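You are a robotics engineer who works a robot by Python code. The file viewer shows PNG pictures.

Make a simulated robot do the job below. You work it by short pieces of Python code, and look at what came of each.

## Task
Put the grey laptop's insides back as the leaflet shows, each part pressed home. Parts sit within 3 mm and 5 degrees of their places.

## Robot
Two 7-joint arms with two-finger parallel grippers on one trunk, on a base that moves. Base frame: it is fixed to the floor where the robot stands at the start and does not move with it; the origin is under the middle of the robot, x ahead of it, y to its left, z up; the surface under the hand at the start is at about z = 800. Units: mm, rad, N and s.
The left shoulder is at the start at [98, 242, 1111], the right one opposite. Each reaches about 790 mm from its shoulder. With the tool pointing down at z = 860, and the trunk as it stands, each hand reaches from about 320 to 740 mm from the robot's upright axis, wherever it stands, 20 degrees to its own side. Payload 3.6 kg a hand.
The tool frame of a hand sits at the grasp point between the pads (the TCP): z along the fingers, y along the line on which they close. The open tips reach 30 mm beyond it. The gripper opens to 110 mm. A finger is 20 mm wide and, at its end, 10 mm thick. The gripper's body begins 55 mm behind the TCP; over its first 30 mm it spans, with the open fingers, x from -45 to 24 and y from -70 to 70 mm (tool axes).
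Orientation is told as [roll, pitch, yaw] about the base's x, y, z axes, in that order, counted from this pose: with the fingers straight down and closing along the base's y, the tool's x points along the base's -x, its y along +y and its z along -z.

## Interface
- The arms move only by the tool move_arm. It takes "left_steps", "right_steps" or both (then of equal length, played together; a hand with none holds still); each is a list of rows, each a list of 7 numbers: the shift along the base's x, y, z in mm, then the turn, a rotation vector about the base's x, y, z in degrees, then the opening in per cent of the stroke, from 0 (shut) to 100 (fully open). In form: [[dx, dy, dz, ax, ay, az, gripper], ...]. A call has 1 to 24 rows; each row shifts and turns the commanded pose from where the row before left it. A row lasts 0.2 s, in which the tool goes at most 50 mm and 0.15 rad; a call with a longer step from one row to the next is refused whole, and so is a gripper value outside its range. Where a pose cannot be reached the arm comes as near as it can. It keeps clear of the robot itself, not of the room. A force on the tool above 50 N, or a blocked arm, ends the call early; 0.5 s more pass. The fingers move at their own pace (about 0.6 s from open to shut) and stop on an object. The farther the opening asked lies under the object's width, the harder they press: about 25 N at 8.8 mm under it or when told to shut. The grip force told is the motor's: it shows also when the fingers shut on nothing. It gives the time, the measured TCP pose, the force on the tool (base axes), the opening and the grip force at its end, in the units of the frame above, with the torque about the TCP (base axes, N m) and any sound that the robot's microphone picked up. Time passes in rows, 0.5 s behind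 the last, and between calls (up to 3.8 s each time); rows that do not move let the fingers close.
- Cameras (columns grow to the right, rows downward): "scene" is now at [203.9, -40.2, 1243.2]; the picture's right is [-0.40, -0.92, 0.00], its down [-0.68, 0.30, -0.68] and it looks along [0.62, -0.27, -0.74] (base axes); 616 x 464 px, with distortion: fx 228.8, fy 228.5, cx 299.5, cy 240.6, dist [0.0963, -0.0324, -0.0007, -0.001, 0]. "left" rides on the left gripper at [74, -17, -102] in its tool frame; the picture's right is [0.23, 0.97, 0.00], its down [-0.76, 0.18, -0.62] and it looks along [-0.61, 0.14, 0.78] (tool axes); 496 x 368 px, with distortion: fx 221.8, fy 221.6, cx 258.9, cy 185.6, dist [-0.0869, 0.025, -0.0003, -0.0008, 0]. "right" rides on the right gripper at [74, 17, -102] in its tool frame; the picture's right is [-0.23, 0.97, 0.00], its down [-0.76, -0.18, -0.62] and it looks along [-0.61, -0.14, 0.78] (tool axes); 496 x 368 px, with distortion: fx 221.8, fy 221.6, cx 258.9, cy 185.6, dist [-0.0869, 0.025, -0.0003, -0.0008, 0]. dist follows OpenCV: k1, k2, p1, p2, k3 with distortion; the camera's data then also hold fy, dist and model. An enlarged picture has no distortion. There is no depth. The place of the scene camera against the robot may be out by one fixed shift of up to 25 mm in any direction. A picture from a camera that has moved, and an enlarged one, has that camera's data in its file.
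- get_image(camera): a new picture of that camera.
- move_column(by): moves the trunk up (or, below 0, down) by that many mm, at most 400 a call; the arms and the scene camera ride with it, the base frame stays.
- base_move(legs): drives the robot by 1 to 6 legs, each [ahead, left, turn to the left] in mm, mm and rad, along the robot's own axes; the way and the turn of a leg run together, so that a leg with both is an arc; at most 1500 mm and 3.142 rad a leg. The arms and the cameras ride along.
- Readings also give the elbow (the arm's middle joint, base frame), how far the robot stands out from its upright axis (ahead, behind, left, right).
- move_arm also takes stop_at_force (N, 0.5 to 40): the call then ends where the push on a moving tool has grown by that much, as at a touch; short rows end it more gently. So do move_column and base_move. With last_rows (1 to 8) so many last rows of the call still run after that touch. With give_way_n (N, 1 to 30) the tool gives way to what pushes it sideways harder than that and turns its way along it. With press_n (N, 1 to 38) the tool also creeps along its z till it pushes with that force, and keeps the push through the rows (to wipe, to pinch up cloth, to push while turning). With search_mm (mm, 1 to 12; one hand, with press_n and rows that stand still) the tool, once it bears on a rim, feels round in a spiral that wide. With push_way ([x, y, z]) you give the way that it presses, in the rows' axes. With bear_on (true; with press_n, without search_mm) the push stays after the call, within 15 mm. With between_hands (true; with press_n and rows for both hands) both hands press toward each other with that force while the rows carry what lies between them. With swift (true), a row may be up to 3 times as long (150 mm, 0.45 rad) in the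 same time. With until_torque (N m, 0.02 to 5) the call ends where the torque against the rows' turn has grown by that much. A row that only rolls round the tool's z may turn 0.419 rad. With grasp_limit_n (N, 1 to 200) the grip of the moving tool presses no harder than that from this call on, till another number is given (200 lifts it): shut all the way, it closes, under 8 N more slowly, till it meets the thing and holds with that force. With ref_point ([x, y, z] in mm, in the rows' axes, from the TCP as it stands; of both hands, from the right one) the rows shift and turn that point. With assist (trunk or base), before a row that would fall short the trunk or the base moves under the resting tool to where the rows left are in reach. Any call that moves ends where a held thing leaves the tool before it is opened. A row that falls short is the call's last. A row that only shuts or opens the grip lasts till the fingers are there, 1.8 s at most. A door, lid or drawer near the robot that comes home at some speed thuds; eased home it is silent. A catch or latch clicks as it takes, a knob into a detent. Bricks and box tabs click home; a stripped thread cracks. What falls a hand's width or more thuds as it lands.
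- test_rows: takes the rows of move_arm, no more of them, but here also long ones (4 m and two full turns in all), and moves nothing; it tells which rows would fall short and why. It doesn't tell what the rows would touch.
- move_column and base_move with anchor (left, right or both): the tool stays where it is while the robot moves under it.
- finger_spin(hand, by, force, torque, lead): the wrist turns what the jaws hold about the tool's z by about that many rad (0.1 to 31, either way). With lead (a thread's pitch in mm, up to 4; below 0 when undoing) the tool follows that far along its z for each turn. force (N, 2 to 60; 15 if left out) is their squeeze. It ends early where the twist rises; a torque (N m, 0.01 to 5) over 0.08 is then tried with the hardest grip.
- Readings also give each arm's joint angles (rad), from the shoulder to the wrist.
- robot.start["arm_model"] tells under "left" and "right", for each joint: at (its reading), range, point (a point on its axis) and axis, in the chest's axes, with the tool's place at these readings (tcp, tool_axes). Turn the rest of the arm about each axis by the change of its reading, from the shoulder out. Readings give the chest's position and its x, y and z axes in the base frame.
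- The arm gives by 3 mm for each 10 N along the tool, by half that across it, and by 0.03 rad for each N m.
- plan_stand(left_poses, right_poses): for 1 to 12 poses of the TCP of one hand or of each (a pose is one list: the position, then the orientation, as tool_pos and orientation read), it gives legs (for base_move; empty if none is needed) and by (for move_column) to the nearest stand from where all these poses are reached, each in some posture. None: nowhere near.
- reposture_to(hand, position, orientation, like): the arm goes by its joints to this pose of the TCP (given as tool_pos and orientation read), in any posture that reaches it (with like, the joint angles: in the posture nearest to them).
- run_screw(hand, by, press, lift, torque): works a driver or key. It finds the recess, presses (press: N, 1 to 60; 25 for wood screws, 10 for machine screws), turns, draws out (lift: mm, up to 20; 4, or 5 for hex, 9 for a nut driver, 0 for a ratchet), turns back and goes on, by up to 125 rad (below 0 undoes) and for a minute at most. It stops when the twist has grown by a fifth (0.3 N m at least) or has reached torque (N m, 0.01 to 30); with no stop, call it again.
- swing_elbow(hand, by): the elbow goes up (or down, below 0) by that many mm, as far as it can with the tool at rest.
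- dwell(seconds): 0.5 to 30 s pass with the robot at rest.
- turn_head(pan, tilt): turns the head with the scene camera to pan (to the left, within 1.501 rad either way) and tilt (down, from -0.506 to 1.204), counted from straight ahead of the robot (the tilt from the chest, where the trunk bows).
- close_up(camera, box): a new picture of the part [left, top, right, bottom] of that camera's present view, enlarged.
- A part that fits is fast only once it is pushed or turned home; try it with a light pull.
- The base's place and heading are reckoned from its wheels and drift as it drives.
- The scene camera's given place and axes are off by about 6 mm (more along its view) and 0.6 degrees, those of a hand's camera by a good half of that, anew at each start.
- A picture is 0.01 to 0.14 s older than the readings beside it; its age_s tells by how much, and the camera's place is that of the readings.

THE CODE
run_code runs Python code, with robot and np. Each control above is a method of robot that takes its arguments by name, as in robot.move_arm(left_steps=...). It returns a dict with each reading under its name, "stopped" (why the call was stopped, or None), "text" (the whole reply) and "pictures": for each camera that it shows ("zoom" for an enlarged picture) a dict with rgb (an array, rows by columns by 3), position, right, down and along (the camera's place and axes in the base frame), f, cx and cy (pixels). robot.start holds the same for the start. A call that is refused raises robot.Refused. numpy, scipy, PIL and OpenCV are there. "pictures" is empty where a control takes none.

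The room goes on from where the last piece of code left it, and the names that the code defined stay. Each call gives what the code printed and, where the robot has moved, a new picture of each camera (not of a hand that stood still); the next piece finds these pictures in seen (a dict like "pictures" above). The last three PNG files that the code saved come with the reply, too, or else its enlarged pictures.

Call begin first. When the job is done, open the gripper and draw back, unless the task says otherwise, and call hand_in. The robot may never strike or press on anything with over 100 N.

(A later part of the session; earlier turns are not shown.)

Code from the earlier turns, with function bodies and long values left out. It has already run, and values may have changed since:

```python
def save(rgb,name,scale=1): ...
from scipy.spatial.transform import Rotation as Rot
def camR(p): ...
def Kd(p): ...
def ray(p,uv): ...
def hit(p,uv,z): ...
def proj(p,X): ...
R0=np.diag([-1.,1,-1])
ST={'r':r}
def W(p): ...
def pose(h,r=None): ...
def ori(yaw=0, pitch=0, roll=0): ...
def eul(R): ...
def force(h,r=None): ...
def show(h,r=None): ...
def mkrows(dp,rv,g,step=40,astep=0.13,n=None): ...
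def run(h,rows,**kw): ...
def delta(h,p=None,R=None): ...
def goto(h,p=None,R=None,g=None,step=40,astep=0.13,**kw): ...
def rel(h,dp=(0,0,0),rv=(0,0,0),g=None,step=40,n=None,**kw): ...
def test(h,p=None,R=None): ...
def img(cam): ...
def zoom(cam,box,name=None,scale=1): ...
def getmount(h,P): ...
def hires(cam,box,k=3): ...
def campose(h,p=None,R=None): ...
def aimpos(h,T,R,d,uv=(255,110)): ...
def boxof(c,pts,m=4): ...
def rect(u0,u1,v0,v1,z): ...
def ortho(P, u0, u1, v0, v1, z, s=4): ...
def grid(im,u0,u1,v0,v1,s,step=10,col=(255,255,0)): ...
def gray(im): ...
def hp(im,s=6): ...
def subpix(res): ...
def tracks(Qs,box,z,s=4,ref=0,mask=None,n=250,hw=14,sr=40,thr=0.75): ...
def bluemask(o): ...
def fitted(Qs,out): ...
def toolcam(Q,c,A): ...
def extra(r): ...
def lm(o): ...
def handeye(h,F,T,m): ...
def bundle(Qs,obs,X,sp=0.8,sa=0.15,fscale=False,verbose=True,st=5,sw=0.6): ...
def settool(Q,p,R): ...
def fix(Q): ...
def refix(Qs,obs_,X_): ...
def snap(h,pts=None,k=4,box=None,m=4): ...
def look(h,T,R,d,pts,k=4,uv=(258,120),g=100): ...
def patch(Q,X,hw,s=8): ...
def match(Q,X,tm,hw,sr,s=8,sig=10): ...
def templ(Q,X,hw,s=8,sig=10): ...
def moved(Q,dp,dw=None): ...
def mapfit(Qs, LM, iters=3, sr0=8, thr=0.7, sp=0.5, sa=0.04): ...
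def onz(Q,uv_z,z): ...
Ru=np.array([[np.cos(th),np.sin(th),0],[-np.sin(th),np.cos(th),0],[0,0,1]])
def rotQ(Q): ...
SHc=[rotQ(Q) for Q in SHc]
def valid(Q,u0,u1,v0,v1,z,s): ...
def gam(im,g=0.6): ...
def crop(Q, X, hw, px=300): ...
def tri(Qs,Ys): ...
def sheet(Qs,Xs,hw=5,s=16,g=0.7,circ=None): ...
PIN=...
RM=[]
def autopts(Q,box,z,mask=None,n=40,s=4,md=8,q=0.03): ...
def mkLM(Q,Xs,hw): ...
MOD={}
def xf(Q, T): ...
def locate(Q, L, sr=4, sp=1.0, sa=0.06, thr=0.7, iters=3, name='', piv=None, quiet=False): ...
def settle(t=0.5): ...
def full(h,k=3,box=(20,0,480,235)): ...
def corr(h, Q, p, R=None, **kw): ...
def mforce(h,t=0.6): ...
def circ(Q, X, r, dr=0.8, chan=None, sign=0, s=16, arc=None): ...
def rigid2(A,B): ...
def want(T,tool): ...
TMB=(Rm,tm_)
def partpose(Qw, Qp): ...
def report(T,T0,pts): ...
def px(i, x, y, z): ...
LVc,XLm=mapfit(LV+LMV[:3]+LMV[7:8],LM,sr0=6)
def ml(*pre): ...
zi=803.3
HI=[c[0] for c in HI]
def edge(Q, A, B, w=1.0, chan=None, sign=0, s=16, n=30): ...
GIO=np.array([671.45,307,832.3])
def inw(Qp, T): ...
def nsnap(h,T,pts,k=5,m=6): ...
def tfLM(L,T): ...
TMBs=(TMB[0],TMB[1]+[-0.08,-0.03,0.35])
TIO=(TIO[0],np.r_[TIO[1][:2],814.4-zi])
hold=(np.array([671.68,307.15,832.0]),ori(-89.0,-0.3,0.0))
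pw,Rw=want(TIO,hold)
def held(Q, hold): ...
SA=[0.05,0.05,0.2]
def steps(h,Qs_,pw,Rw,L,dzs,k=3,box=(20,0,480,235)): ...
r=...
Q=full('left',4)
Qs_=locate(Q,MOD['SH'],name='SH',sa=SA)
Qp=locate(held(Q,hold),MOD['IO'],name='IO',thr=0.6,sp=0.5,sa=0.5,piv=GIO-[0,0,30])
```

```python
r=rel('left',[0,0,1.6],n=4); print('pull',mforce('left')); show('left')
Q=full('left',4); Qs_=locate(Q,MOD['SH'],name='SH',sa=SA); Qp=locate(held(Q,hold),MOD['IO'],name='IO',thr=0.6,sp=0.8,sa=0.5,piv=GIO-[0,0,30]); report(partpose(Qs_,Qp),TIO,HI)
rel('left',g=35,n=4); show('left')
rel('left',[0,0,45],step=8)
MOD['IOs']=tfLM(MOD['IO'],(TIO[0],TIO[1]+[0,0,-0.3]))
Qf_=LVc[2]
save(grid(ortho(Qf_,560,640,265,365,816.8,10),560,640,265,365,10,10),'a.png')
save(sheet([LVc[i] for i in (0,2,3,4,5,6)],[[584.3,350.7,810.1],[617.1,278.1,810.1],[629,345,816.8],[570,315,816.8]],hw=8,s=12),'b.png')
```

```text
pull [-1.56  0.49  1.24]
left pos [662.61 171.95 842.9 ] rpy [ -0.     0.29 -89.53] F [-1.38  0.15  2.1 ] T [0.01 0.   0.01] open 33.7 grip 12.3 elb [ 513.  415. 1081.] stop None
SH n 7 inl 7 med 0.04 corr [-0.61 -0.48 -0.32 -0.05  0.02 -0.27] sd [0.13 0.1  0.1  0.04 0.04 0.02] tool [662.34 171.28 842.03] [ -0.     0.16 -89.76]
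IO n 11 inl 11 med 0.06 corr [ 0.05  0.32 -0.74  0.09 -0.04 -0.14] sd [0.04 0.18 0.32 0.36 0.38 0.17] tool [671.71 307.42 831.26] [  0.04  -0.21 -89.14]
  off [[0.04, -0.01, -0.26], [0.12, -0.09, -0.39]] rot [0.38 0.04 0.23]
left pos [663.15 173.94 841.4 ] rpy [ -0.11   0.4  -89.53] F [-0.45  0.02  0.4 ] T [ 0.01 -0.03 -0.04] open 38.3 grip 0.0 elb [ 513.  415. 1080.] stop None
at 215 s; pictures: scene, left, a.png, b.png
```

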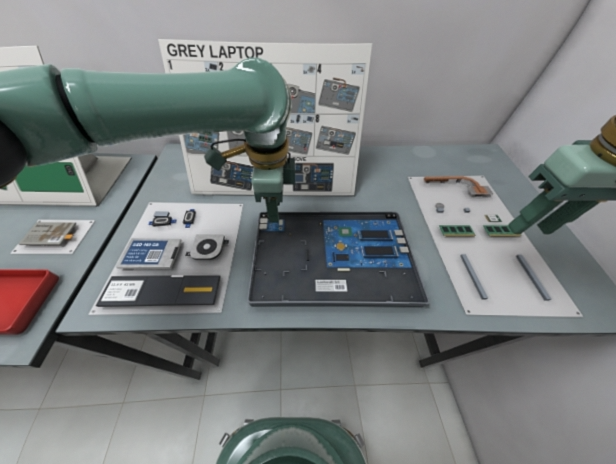

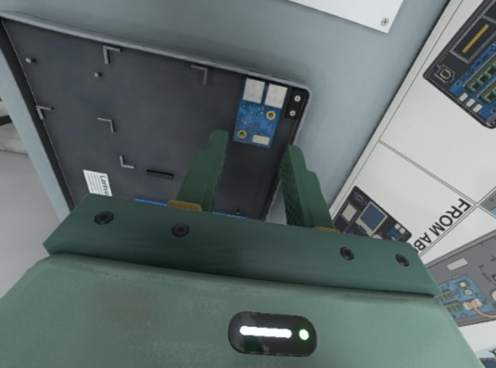

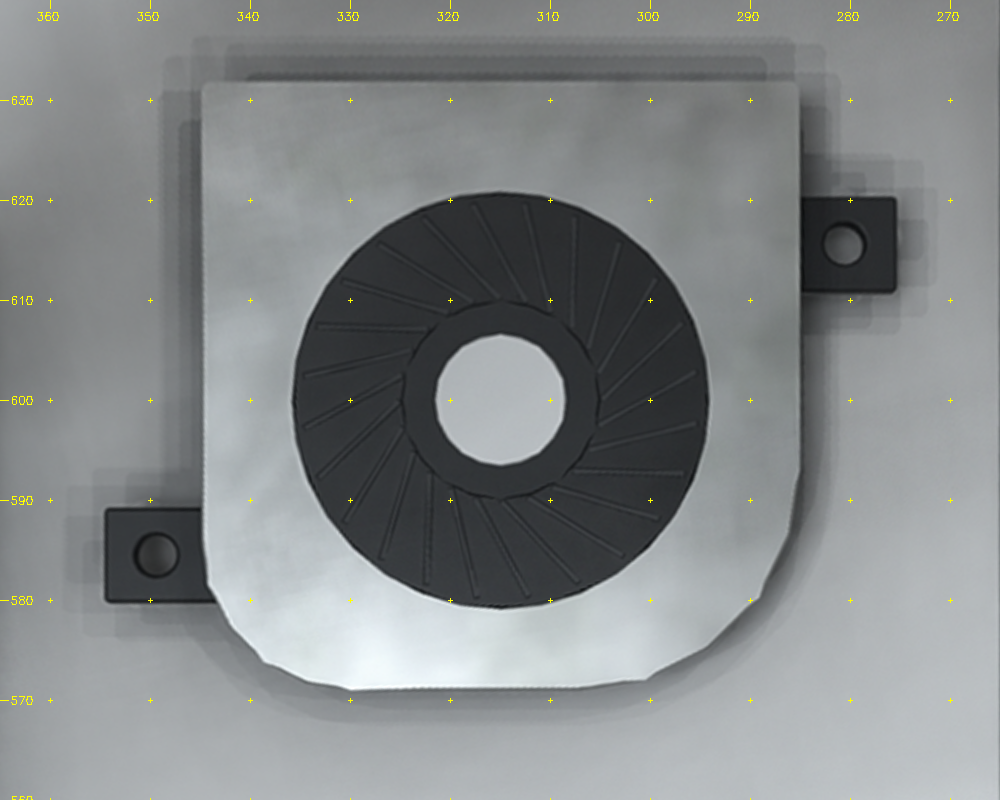

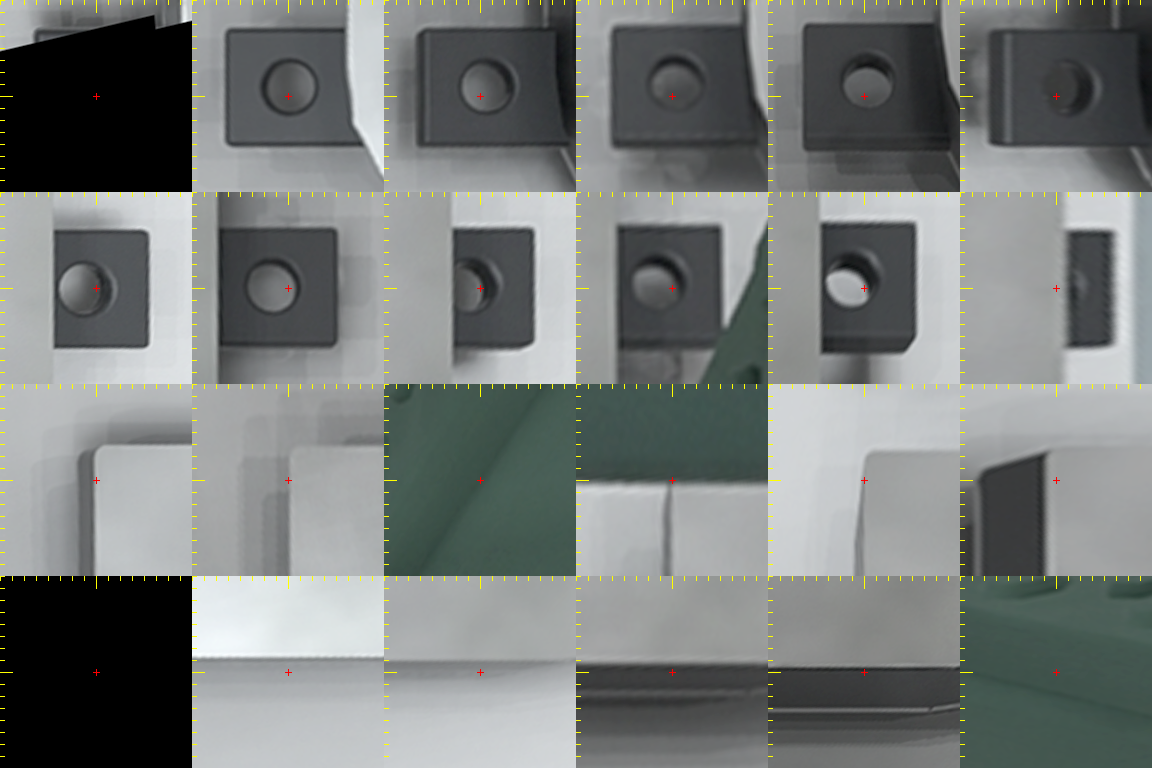

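```python
HF=[circ(Qf_,X_,2.15,dr=0.5,sign=0) for X_ in ([585.1,350.6,810.3],[617.2,279.5,810.3])]; print(HF); HF=[c[0] for c in HF]
Rf,tf=rigid2(HF,[PIN['F1'],PIN['F2']]); tf[2]=3.2; TF=(Rf,tf)
print(edge(Qf_,[592,344.8,816.5],[628,344.8,816.5]),edge(Qf_,[596,285,816.5],[628,285,816.5]),edge(Qf_,[631.8,290,816.5],[631.8,340,816.5]))
MOD['FAN']=mkLM(Qf_,[[600,314.9,816.8]],9)+mkLM(Qf_,HF,3.2)+mkLM(Qf_,[[600+20.8*np.cos(a),314.9+20.8*np.sin(a),816.55] for a in np.radians(np.arange(0,360,45))],7)[:0]+mkLM(Qf_,[[600,314.9,816.6]],23)+mkLM(Qf_,[[630.5,343.5,816.5],[630.5,286.5,816.5]],4)+mkLM(Qf_,[[585.1,353,810.3]],6)
GF=np.array([600.5,314.9,842.3]); RF=ori(0); I4=(np.eye(3),np.zeros(3))
goto('left',[620,260,900],ori(-45),g=62)
goto('left',[GF[0],GF[1],885],RF); goto('left',[GF[0],GF[1],858],RF,step=10); settle(); show('left')
Q=full('left',4); Qp=locate(Q,MOD['FAN'],name='FAN',thr=0.6); Qc=locate(Q,ml('ssd','bat','sp'),name='mat')
save(Q['rgb'],'a.png',0.75)
```

```text
[(array([584.99, 350.76, 810.3 ]), np.float64(2.2578399202982506), np.float64(0.039820211361508484)), (array([617.08, 279.54, 810.3 ]), np.float64(1.9333243474320907), np.float64(0.04428134138452733))]
angle -0.12194233915177546 res [-0.1   0.22  0.1  -0.22]
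(array([592.  , 344.66, 816.5 ]), array([628.  , 344.93, 816.5 ]), 0.03) (array([596. , 285. , 816.5]), array([628.  , 285.02, 816.5 ]), 0.01) (array([632.02, 290.  , 816.5 ]), array([631.97, 340.  , 816.5 ]), 0.01)
left pos [600.69 313.28 857.6 ] rpy [ 0.57 -0.11  0.08] F [-0.34  0.51 -0.4 ] T [0.01 0.02 0.  ] open 68.4 grip 0.1 elb [ 466.  547. 1144.] stop None
FAN n 4 inl 4 med 0.04 corr [-0.05  0.38  0.42 -0.01 -0.    0.  ] sd [0.18 0.18 0.2  0.06 0.06 0.05] tool [600.12 313.25 858.02] [ 0.56 -0.12  0.06]
mat n 7 inl 7 med 0.02 corr [-0.1   0.43  0.47 -0.01 -0.   -0.02] sd [0.15 0.13 0.17 0.05 0.04 0.03] tool [600.07 313.26 858.06] [ 0.55 -0.12  0.03]
at 219 s; pictures: scene, left, a.png
```

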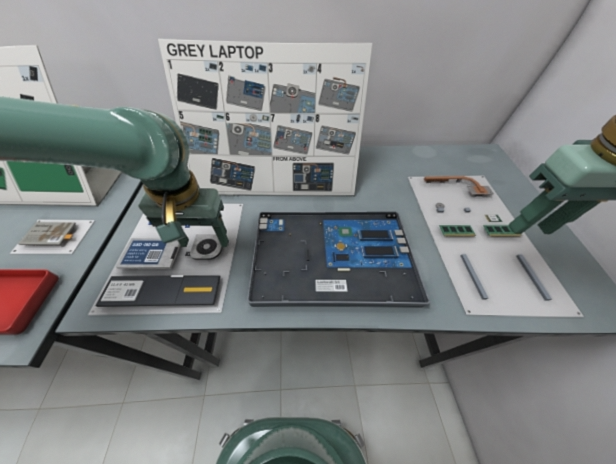

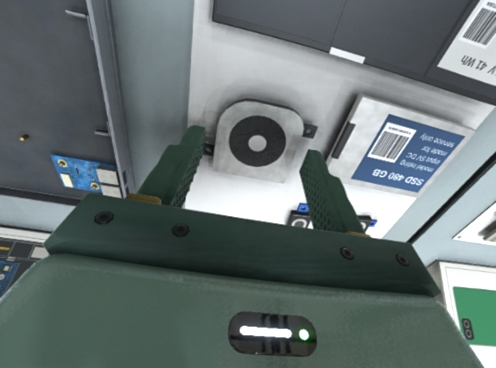

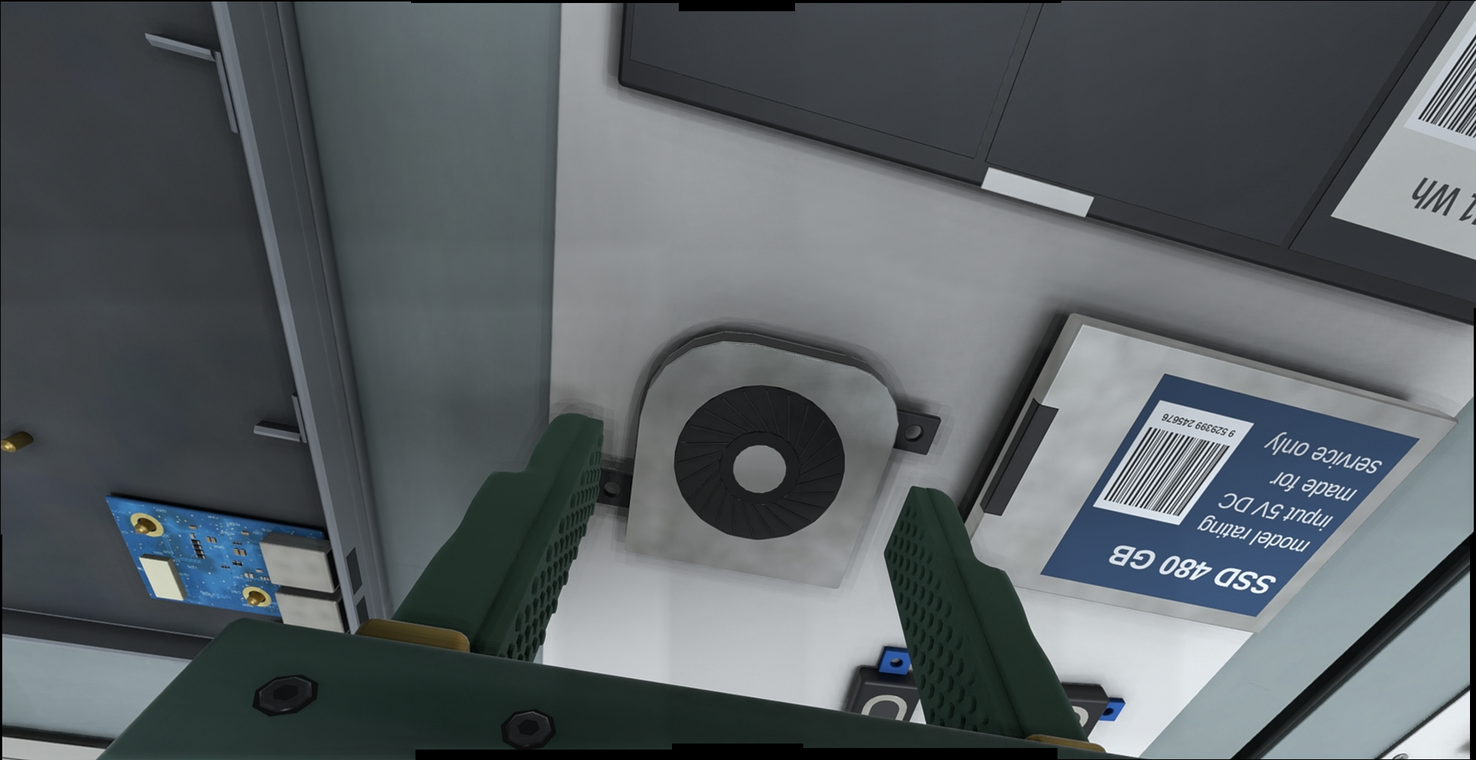

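```python
FB=rect(568,634,273,357,813)
corr('left',Qc,GF+[0,0,6],RF,step=4,stop_at_force=3); settle()
Q=full('left',3); Qc=locate(Q,MOD['FAN']+ml('ssd','bat','sp'),name='mat',thr=0.6)
assert np.linalg.norm(Qc['tool'][0][:2]-GF[:2])<2
corr('left',Qc,GF,RF,step=1.5,stop_at_force=3); settle()
Q=full('left',3); Qc=locate(Q,MOD['FAN']+ml('ssd','bat','sp'),name='mat',thr=0.6)
r=rel('left',g=0,n=8,grasp_limit_n=20); show('left'); print(mforce('left'))
Q=full('left',4); Qc=locate(Q,ml('ssd','bat','sp'),name='mat',thr=0.6); Qp=locate(Qc,MOD['FAN'],name='FAN',thr=0.6,sp=0.5,sa=[0.05,0.05,0.5],piv=GF-[0,0,30])
hold=Qp['tool']
r=rel('left',[0,0,5],n=5); print(mforce('left',1.0)); show('left')
Q=nsnap('left',I4,FB,k=4); Qp=locate(held(Q,hold),MOD['FAN'],name='FAN',thr=0.6,sp=0.5,sa=0.3,piv=GF-[0,0,30])
save(Q['rgb'],'a.png',1.3)
```

```text
corr [ 0.43  1.64 -9.76] [-0.55  0.12 -0.03]
mat n 9 inl 9 med 0.01 corr [ 0.51  0.01 -0.04 -0.01 -0.01  0.06] sd [0.14 0.1  0.12 0.04 0.05 0.02] tool [601.07 314.49 847.75] [ 0.02 -0.11  0.04]
corr [-0.57  0.41 -5.45] [-0.02  0.11 -0.04]
mat n 9 inl 9 med 0.01 corr [ 0.79 -0.09 -0.09 -0.01 -0.01  0.  ] sd [0.14 0.1  0.12 0.04 0.05 0.02] tool [599.97 315.01 842.6 ] [ 0.03 -0.11  0.04]
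left pos [600.55 316.29 841.4 ] rpy [-0.34  0.   -0.38] F [-0.63 -1.05  0.2 ] T [-0.01 -0.    0.  ] open 59.3 grip 18.3 elb [ 467.  552. 1135.] stop None
[ 0.2  -0.13  0.  ]
mat n 6 inl 6 med 0.01 corr [ 0.34 -0.27  0.2   0.   -0.01 -0.01] sd [0.14 0.12 0.21 0.05 0.05 0.03] tool [600.33 315.74 842.25] [-0.32 -0.01 -0.34]
FAN n 4 inl 3 med 0.06 corr [ 0.37 -0.46 -0.41 -0.01 -0.01  0.46] sd [0.14 0.07 0.25 0.05 0.05 0.14] tool [600.69 315.29 841.84] [-0.33 -0.01  0.12]
[-0.04 -0.01 -0.26]
left pos [600.85 314.89 847.1 ] rpy [-0.34  0.   -0.38] F [-0.46  0.78  0.4 ] T [-0.03 -0.01  0.01] open 59.3 grip 17.9 elb [ 462.  550. 1140.] stop None
FAN n 4 inl 4 med 0.03 corr [ 0.09  0.04 -0.17 -0.03 -0.02 -0.05] sd [0.14 0.07 0.26 0.25 0.3  0.16] tool [600.76 315.34 841.67] [-0.36 -0.03  0.07]
at 228 s; pictures: scene, left, a.png
```

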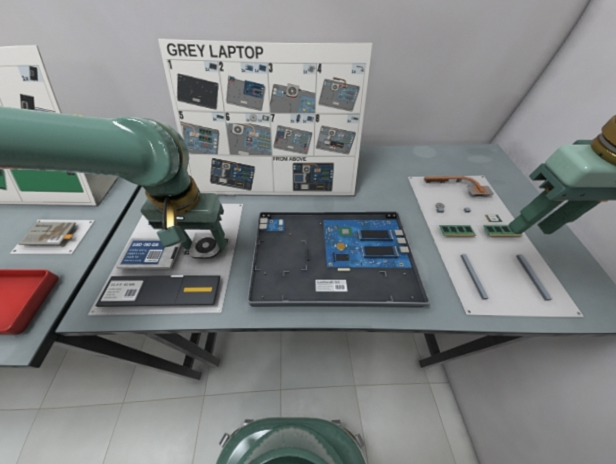

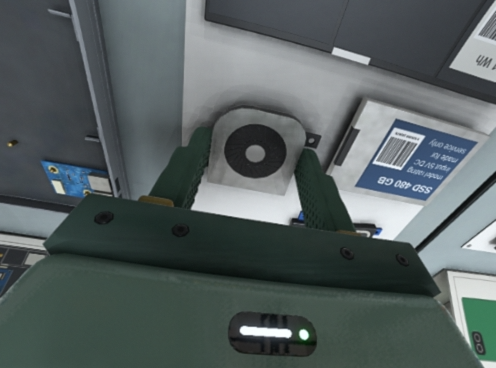

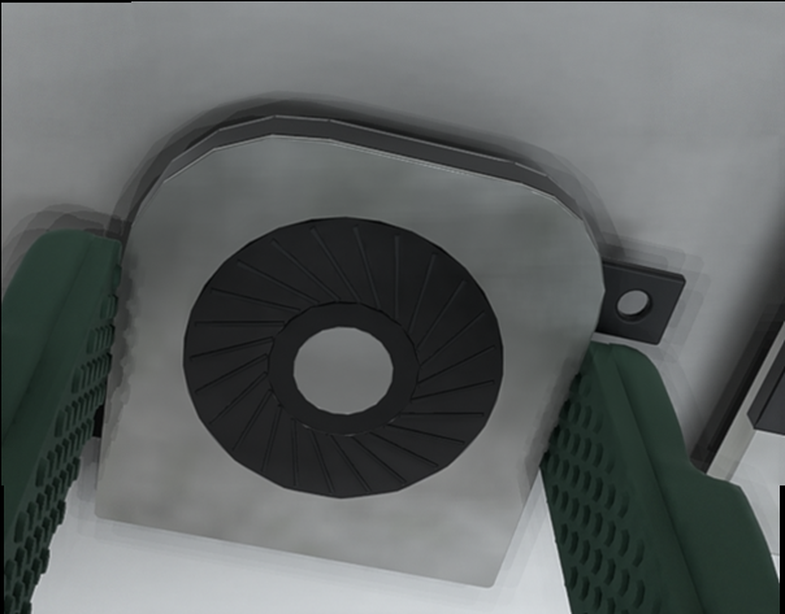

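```python
hold=(np.array([600.65,315.3,842.0]),ori(0.08,-0.01,-0.33))
pw,Rw=want(TF,hold); print(pw,eul(Rw))
WL=MOD['SH']+MOD['MBs']+MOD['IOs']
rel('left',[0,0,25],step=8)
goto('left',[pw[0],pw[1],872],Rw,step=20); settle(); show('left')
Q=full('left',3); Qs_=locate(Q,WL,name='SH',sa=SA)
Q,Qs_=steps('left',Qs_,pw,Rw,WL,[12,7.0],k=3)
Qp=locate(held(Q,hold),MOD['FAN'],name='FAN',thr=0.6,sp=0.3,sa=0.3,piv=GF-[0,0,30])
save(Q['rgb'],'a.png')
Z=zoom('scene',[255,190,355,265],'b.png',1.6)
```

```text
[648.59 104.02 845.2 ] [-0.33 -0.01 -0.04]
left pos [647.38 103.95 871.7 ] rpy [-0.11 -0.06  0.14] F [-0.12  0.27 -0.5 ] T [ 0.    0.   -0.04] open 59.3 grip 17.8 elb [ 514.  354. 1135.] stop None
SH n 50 inl 46 med 0.11 corr [-1.23  0.15  0.01  0.04  0.05 -0.29] sd [0.09 0.06 0.04 0.02 0.03 0.01] tool [646.34 103.78 872.13] [-0.04  0.07 -0.16]
corr [  2.25   0.24 -14.93] [-0.29 -0.08  0.12]
SH n 46 inl 41 med 0.13 corr [-0.75  0.16 -0.1   0.04  0.08 -0.29] sd [0.08 0.06 0.04 0.02 0.03 0.01] tool [648.99 104.65 857.01] [-0.52  0.15 -0.16]
   err [ 0.4   0.63 11.81]
corr [-0.4  -0.63 -4.81] [ 0.19 -0.16  0.12]
SH n 43 inl 37 med 0.11 corr [-1.02  0.09  0.44 -0.06  0.   -0.3 ] sd [0.09 0.07 0.05 0.02 0.04 0.01] tool [649.   104.03 852.14] [-0.54 -0.3  -0.18]
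   err [0.41 0.01 6.94]
FAN n 4 inl 4 med 0.03 corr [ 0.01  0.03 -0.13 -0.08  0.09 -0.17] sd [0.11 0.05 0.18 0.15 0.19 0.1 ] tool [600.7  315.37 841.87] [-0.41  0.08 -0.09]
at 236 s; pictures: scene, left, a.png, b.png
```

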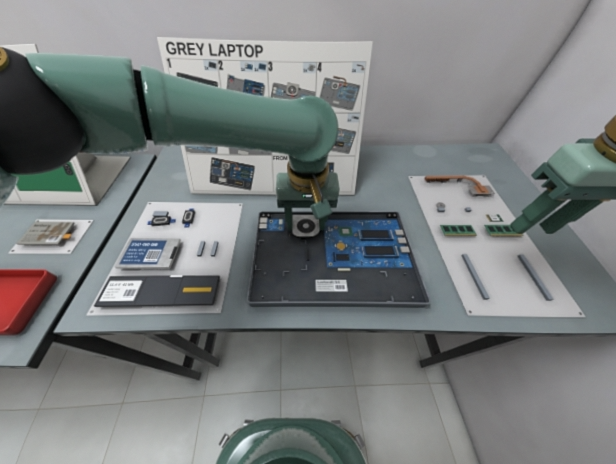

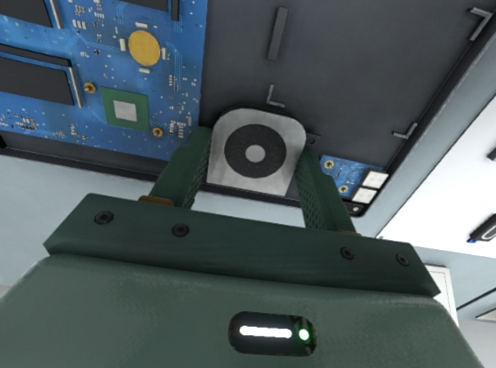

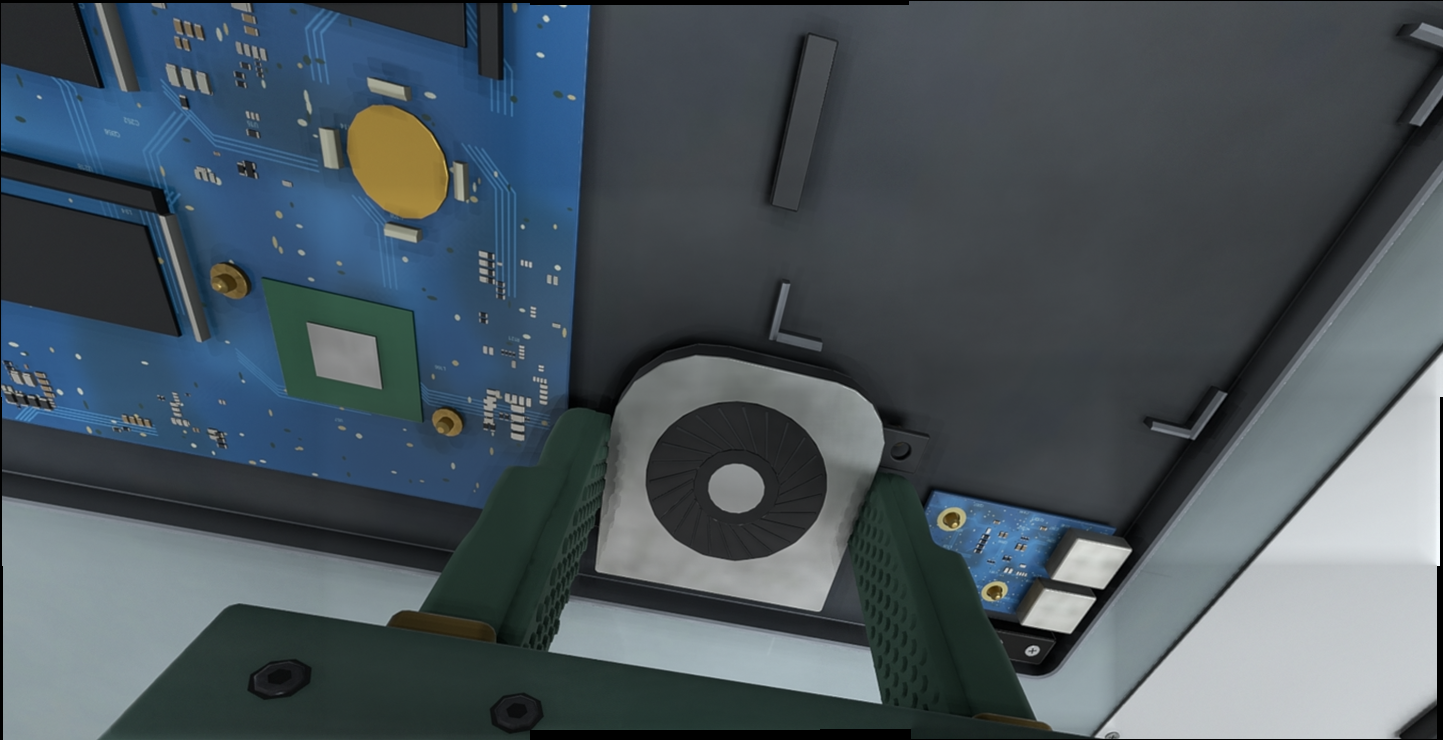

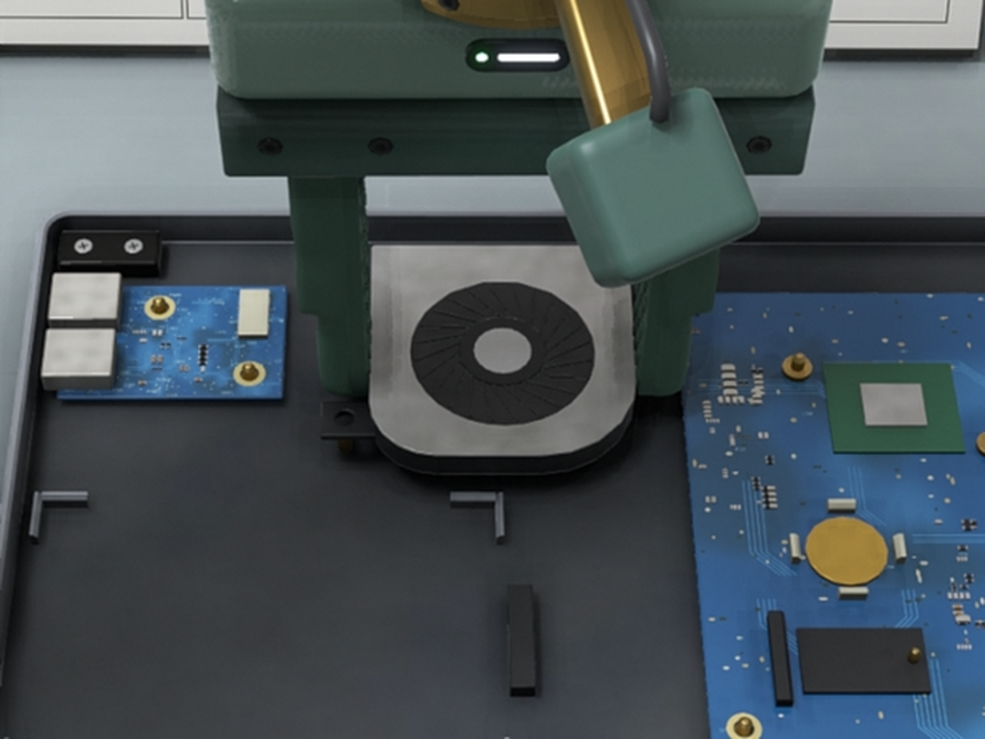

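```python
def press(h,Qs_,pw,depth=4.0,F=8,F1=4,above=2.0,Rw=None):
    r=corr(h,Qs_,[pw[0],pw[1],pw[2]+above],Rw,step=0.4,stop_at_force=F1)
    snapd='snap' in r['text']
    if not r['stopped'] and not snapd:
        r=rel(h,[0,0,-above-depth],n=min(24,int((above+depth)/0.33)),stop_at_force=F); snapd='snap' in r['text']
    print('snap' if snapd else 'NO SNAP',mforce(h)); show(h); return snapd
press('left',Qs_,pw)
Q=full('left',4); Qs_=locate(Q,WL,name='SH',sa=SA); Qp=locate(held(Q,hold),MOD['FAN'],name='FAN',thr=0.6,sp=0.8,sa=0.4,piv=GF-[0,0,30])
report(partpose(Qs_,Qp),TF,HF)
save(Q['rgb'][300:900,600:1400],'a.png',1.4)
```

```text
corr [-0.41 -0.01 -4.94] [0. 0. 0.]
  >> heard: snap
snap [-1.41  1.74  6.12]
left pos [649.06 105.58 844.  ] rpy [-0.57 -0.17  0.14] F [-1.82  1.38  6.6 ] T [ 0.04  0.1  -0.01] open 59.3 grip 17.9 elb [ 519.  348. 1116.] stop None
SH n 41 inl 35 med 0.08 corr [-1.17  0.21  0.13 -0.02 -0.01 -0.28] sd [0.09 0.07 0.05 0.02 0.04 0.01] tool [648.54 104.27 844.1 ] [-0.6  -0.22 -0.2 ]
FAN n 4 inl 4 med 0.02 corr [ 0.07 -0.01 -0.21 -0.15 -0.11 -0.18] sd [0.15 0.05 0.25 0.16 0.23 0.1 ] tool [600.66 315.37 841.79] [-0.48 -0.12 -0.1 ]
  off [[-0.03, 0.11, -0.99], [0.0, 0.12, -0.78]] rot [-0.12 -0.1   0.02]
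at 243 s; pictures: scene, left, a.png
```

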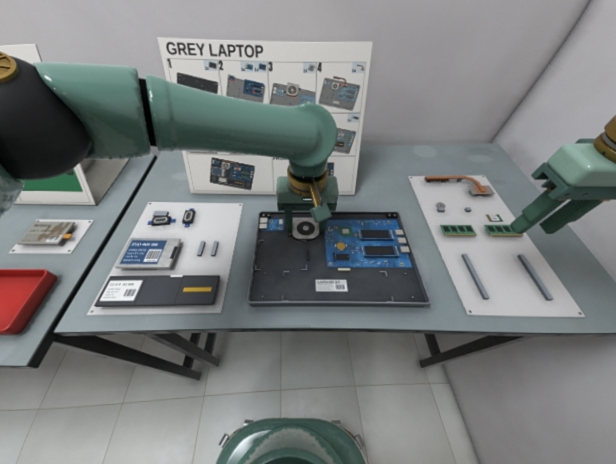

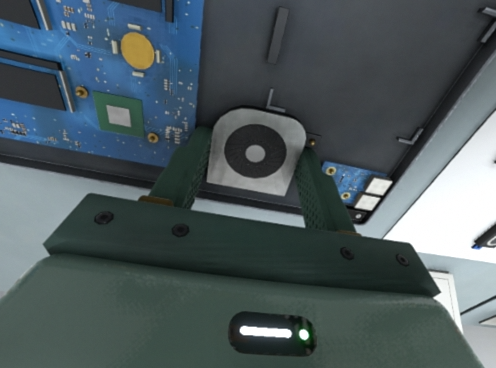

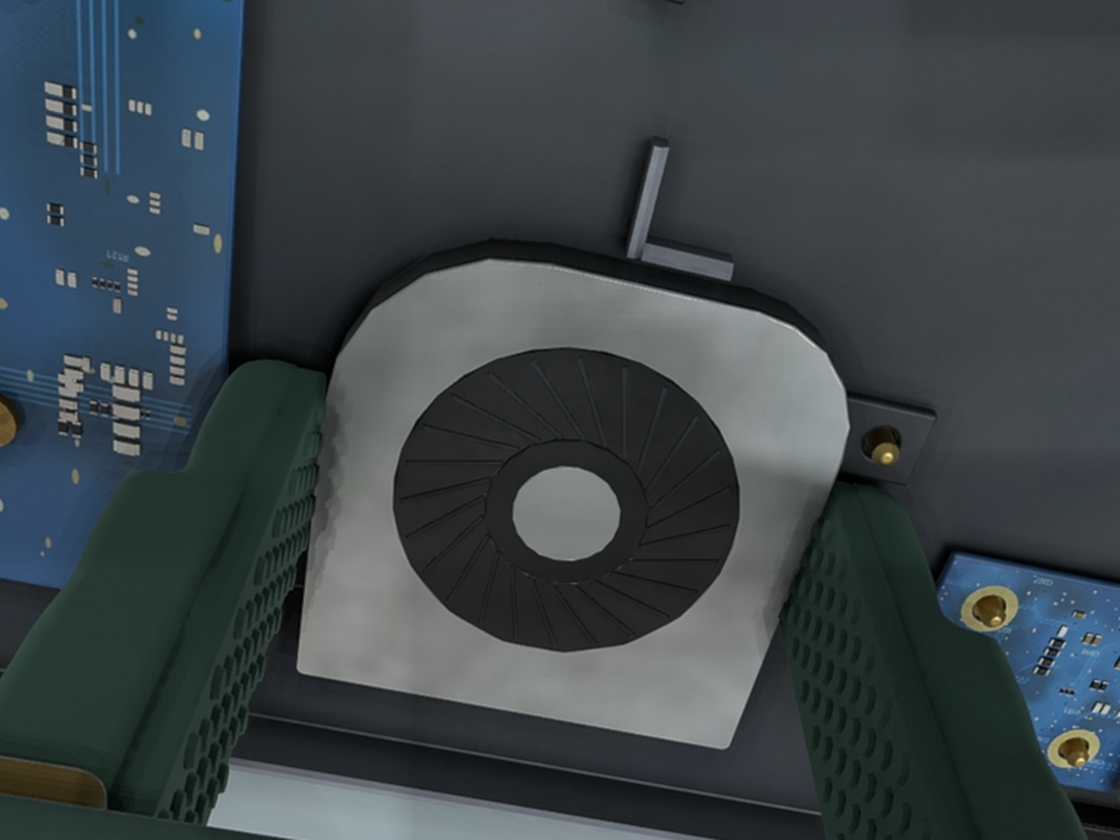

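```python
def pull(h,maxup=6,F=-2.5):
    tot=0
    while tot<maxup:
        d=1.5 if tot<2 else 0.8
        rel(h,[0,0,d],n=3); tot+=d; f=mforce(h); print('  up',round(tot,1),f,pose(h)[0][2],ST['r'][h+'_opening'])
        if f[2]<F: break
    return f
pull('left')
Q=full('left',3); Qs_=locate(Q,WL,name='SH',sa=SA); Qp=locate(held(Q,hold),MOD['FAN'],name='FAN',thr=0.6,sp=0.8,sa=0.4,piv=GF-[0,0,30]); report(partpose(Qs_,Qp),TF,HF)
rel('left',g=57.6,n=4); show('left')
rel('left',[0,0,50],step=8)
goto('left',[560,420,960],ori(0),g=60)
Qh=look('right',(815,-275,815),ori(0,5),200,rect(750,850,-360,-205,815),k=5); show('right')
save(grid(ortho(Qh,745,850,-365,-200,818,7),745,850,-365,-200,7,10),'a.png')
```

```text
up 1.5 [-1.54  1.47  3.45] 844.0 59.3
  up 3.0 [-1.94  0.96 -1.21] 844.0 59.3
  up 3.8 [-2.16  0.82 -4.23] 844.0 59.3
SH n 42 inl 33 med 0.08 corr [-1.18  0.23  0.1  -0.03 -0.   -0.28] sd [0.09 0.07 0.05 0.02 0.04 0.01] tool [648.6  104.3  844.09] [-0.6  -0.14 -0.2 ]
FAN n 4 inl 4 med 0.02 corr [ 0.07  0.04 -0.2  -0.12 -0.06 -0.17] sd [0.15 0.05 0.24 0.16 0.23 0.1 ] tool [600.7 315.4 841.8] [-0.45 -0.07 -0.09]
  off [[-0.01, 0.09, -1.03], [0.02, 0.1, -0.8]] rot [-0.15 -0.08  0.02]
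left pos [649.05 105.13 844.1 ] rpy [-0.57 -0.17  0.14] F [ 0.83  0.59 -0.6 ] T [-0.01  0.01  0.  ] open 63.4 grip 0.1 elb [ 519.  348. 1116.] stop None
  >> right hand out of reach, approached as far as the arm can: row 6 (row 6: the arm is stretched; short by 17.0 mm and 0.0 rad)
short by 57.16598045807452
right pos [ 769.18 -268.64  910.5 ] rpy [-0.4   4.13  0.08] F [-0.01 -0.22  0.  ] T [ 0.01  0.01 -0.02] open 109.9 grip 0.1 elb [ 500. -197. 1109.] stop None
at 255 s; pictures: scene, right, left, a.png
```

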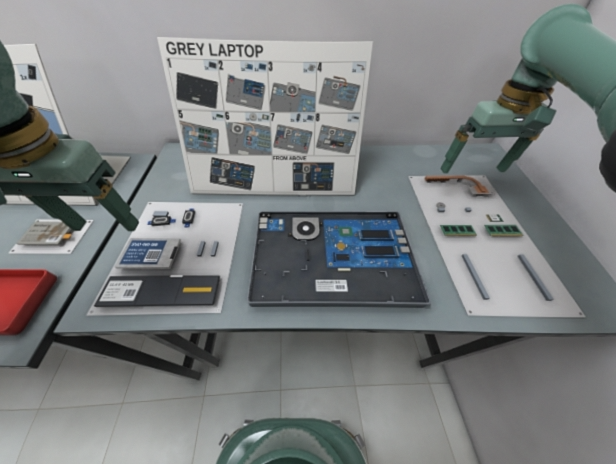

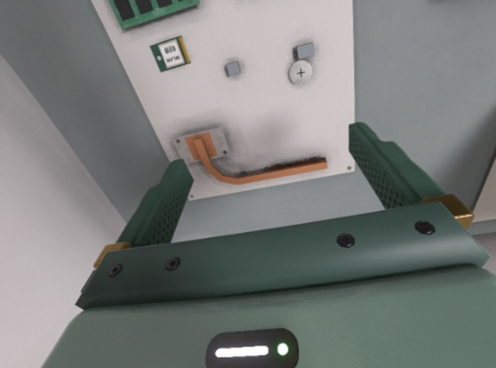

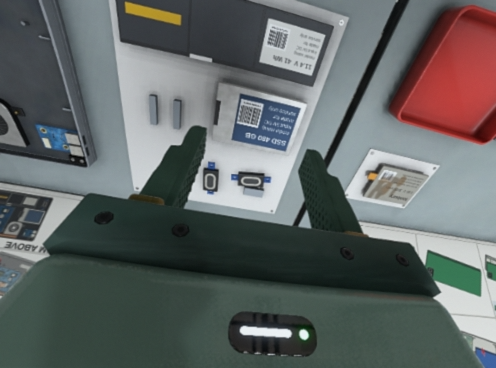

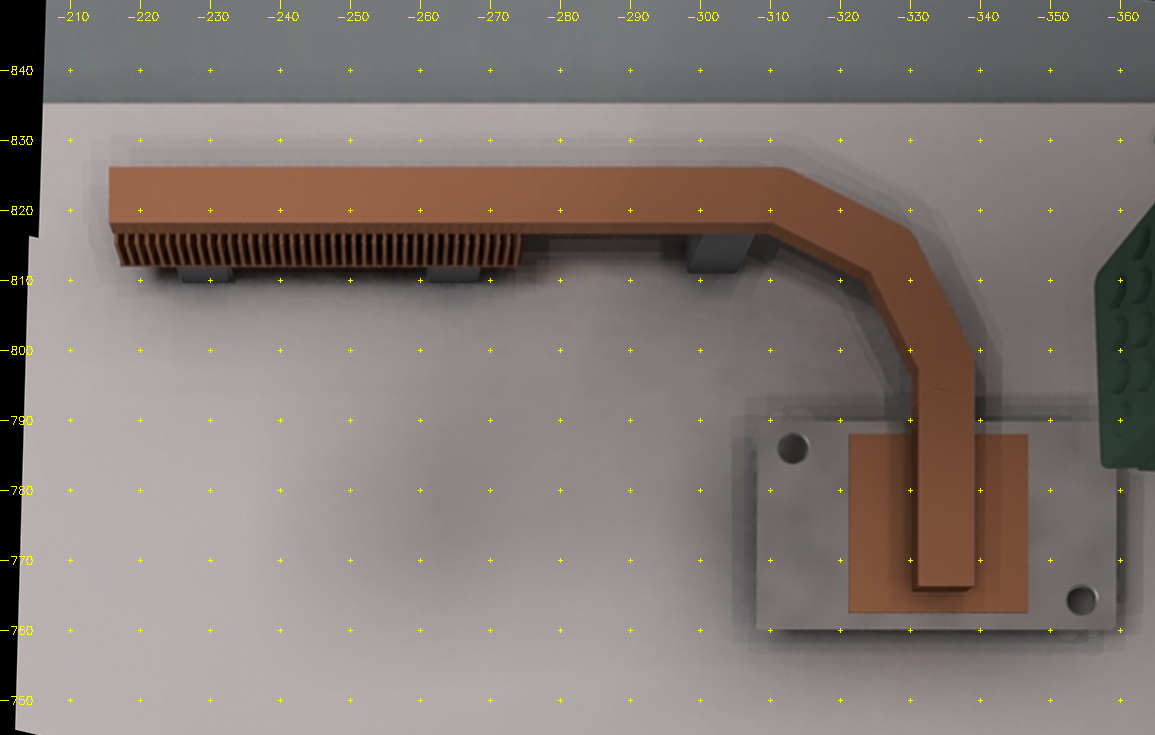

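```python
rel('right',[-90,0,20]); show('right')
goto('right',[660,-270,930],ori(0)); show('right')
def pxr(i,x,y,z): return onz(RM[i],(860-(y-540*(i//3))/2,-170-(x-430*(i%3))/2,806),z)
Qs=RM+[Qh]
LMr={'scrBL':[pxr(1,473,47,802.5),1,4],'scrBR':[pxr(1,840,48,802.5),1,4],'coin':[pxr(0,121,256,805),0,7],'wl1':[pxr(0,328,330,804.5),0,5],'wl2':[pxr(0,328,343,804.5),0,5],'wlh':[pxr(0,352,338,803),0,3.2],'wlc':[pxr(0,304,320,803),0,3.5],
'ra1':[pxr(0,99,412,809),0,8],'ra2':[pxr(0,165,412,809),0,8],'ra3':[pxr(0,68,440,808),0,5],'ra4':[pxr(0,196,440,808),0,5],'ra5':[pxr(0,130,433,808),0,3.5],
'rb1':[pxr(0,292,412,809),0,8],'rb2':[pxr(0,358,412,809),0,8],'rb3':[pxr(0,261,440,808),0,5],'rb4':[pxr(0,389,440,808),0,5],'rb5':[pxr(0,325,433,808),0,3.5],
'blkC':[pxr(0,108,286,808),0,8],'blkW':[pxr(0,233,286,808),0,7],
'hp1':[onz(Qh,(786,-313.2,818),815),6,3.5],'hp2':[onz(Qh,(764.3,-354.5,818),815),6,3.5],'hc1':[onz(Qh,(762.6,-321.2,818),816),6,2.5],'hc2':[onz(Qh,(762.6,-346.8,818),816),6,2.5],'hc3':[onz(Qh,(788,-321.2,818),816),6,2.5],'hpe':[onz(Qh,(766.3,-335,818),819),6,5],'hpt':[onz(Qh,(826.2,-215.6,818),819),6,3],'hpb':[onz(Qh,(826.2,-312,818),819),6,5],'hpp':[onz(Qh,(760.2,-308.1,818),815),6,3]}
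RMc,XR=mapfit(Qs,LMr,sr0=7,thr=0.65)
def B(p,R):
    return list(map(float,Ru.T@np.array(p,float)))+list(map(float,Rot.from_matrix(Ru.T@R@R0).as_euler('xyz')))
print(robot.plan_stand(right_poses=[B([775,-318,843],ori(-90)),B([775,-318,900],ori(-90)),B([642,30,846],ori(-90))])['text'])
print(robot.plan_stand(right_poses=[B([775,-318,843],ori(90)),B([775,-318,900],ori(90)),B([642,30,846],ori(90))])['text'])
```

```text
right pos [ 678.75 -267.69  930.9 ] rpy [-0.11  4.01 -0.03] F [-0.39 -0.83  0.1 ] T [ 0.01 -0.03  0.  ] open 109.9 grip 0.1 elb [ 409. -334. 1148.] stop None
right pos [ 660.7  -270.92  929.6 ] rpy [ 0.11 -0.06 -0.03] F [-0.01 -0.22  0.1 ] T [-0.01 -0.02  0.03] open 109.9 grip 0.2 elb [ 387. -356. 1143.] stop None
t [-0. -0. -0.] w [-0. -0.  0.] f% -0.0 med res 0.41807177205507257 15 pv rms [0.35 0.44 0.35 0.02 0.02 0.02]
t [-0. -0. -0.] w [-0. -0.  0.] f% -0.0 med res 0.38880488398312946 11 pv rms [0.34 0.43 0.35 0.02 0.02 0.02]
t [-0. -0. -0.] w [-0. -0.  0.] f% -0.0 med res 0.3981491506232985 11 pv rms [0.34 0.43 0.35 0.02 0.02 0.02]
scrBL [ 840.13 -189.75  802.55] 5 0.5
scrBR [ 839.63 -376.74  802.34] 6 0.4
coin [ 732.36 -230.18  805.41] 6 0.5
wl1 [ 695.63 -334.11  804.55] 6 0.1
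wl2 [ 689.13 -334.12  804.55] 6 0.2
wlh [ 692.24 -347.01  802.5 ] 6 0.2
wlc [ 701.18 -322.5   802.79] 6 0.4
ra1 [ 653.64 -219.96  810.46] 5 0.3
ra2 [ 653.67 -252.28  810.34] 5 0.4
ra3 [ 640.01 -204.61  809.95] 4 0.9
ra4 [ 639.98 -267.53  809.49] 2 0.0
ra5 [ 643.43 -235.19  810.36] 5 0.5
rb1 [ 653.63 -314.54  810.24] 5 0.3
rb2 [ 653.64 -346.9   810.17] 6 0.3
rb3 [ 639.97 -299.51  809.73] 4 0.4
rb4 [ 639.95 -362.28  809.61] 2 0.1
rb5 [ 643.4  -330.76  810.17] 5 0.4
blkC [ 717.78 -223.38  804.16] 4 0.9
blkW [ 717.42 -286.34  805.4 ] 3 0.3
hp1 [ 786.81 -314.59  814.95] 1 0.0
hp2 [ 765.06 -356.7   814.22] 7 0.6
hc1 [ 763.31 -322.87  814.55] 7 0.4
hc2 [ 763.28 -348.65  814.64] 6 0.5
hc3 [ 788.87 -322.76  814.88] 2 0.3
hpe [ 765.69 -335.56  817.62] 6 1.0
hpt [ 825.92 -216.42  817.73] 6 0.4
hpb [ 825.87 -312.71  817.52] 4 0.2
hpp [ 761.49 -309.63  813.42] 6 1.2
[[ 0.35 -0.18 -0.47  0.35  0.42 -0.34 -0.13]
 [ 0.26  0.54 -0.21 -0.39 -0.1   0.55 -0.65]
 [-0.22  0.29  0.37 -0.21  0.04  0.36 -0.64]] [22 25 18 20 19 22 10]
legs: [[150.0, 0.0, 0.0]]
by: 0.0
legs: [[150.0, 0.0, 0.0]]
by: 0.0
at 257 s; pictures: scene, right
```

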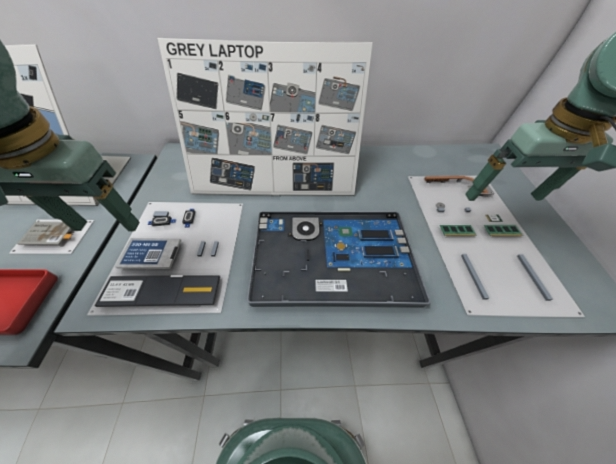

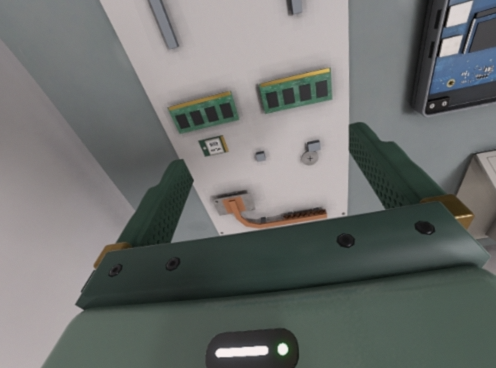

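```python
r=robot.base_move(legs=[[90,0,0]]); ST['r']=r; extra(r); print(r['robot x, y, heading'],r['stopped'],r['stands out']); show('right'); show('left')
for yw in (-90,90):
    dp,rv=delta('right',[775,-320,900],ori(yw))
    rows=mkrows(dp,rv,50,n=8)+mkrows(np.array([0,0,-58.]),np.zeros(3),50,n=2)+mkrows(np.array([0,0,40.]),np.zeros(3),50,n=1)+mkrows(np.array([-133,350,0.]),np.zeros(3),50,n=6)+mkrows(np.array([0,0,-38.]),np.zeros(3),50,n=1)
    print(yw,robot.test_rows(right_steps=rows)['text'])
Q=full('right',3); Qc=locate(Q,mkLM(RMc[0],[XR[k] for k in ('coin','wl1','wl2','ra1','ra2','rb1','rb2')],6)+mkLM(RMc[1],[XR['scrBL'],XR['scrBR']],4),name='mat',sr=7,sp=4,sa=[0.1,0.1,0.6])
```

```text
[235.5, 44.8, -0.425] None [619.0, 314.0, 571.0, 561.0]
right pos [ 752.65 -272.84  928.4 ] rpy [0.11 0.06 0.02] F [ 1.09  0.27 -0.2 ] T [0.01 0.04 0.01] open 109.9 grip 0.0 elb [ 477. -356. 1144.] stop None
left pos [653.54 415.24 959.7 ] rpy [ 0.11  0.23 -0.03] F [0.95 0.32 0.  ] T [ 0.04  0.03 -0.04] open 66.6 grip 0.1 elb [ 467.  634. 1179.] stop None
-90 every row is in reach
90 every row is in reach
mat n 7 inl 7 med 0.02 corr [-1.71  1.24  0.46 -0.06  0.04  0.05] sd [0.22 0.21 0.13 0.05 0.05 0.02] tool [ 751.08 -272.34  928.73] [0.08 0.16 0.06]
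at 259 s; pictures: scene, right, left, 1134_zoom.png, 1135_zoom.png, 1136_zoom.png
```

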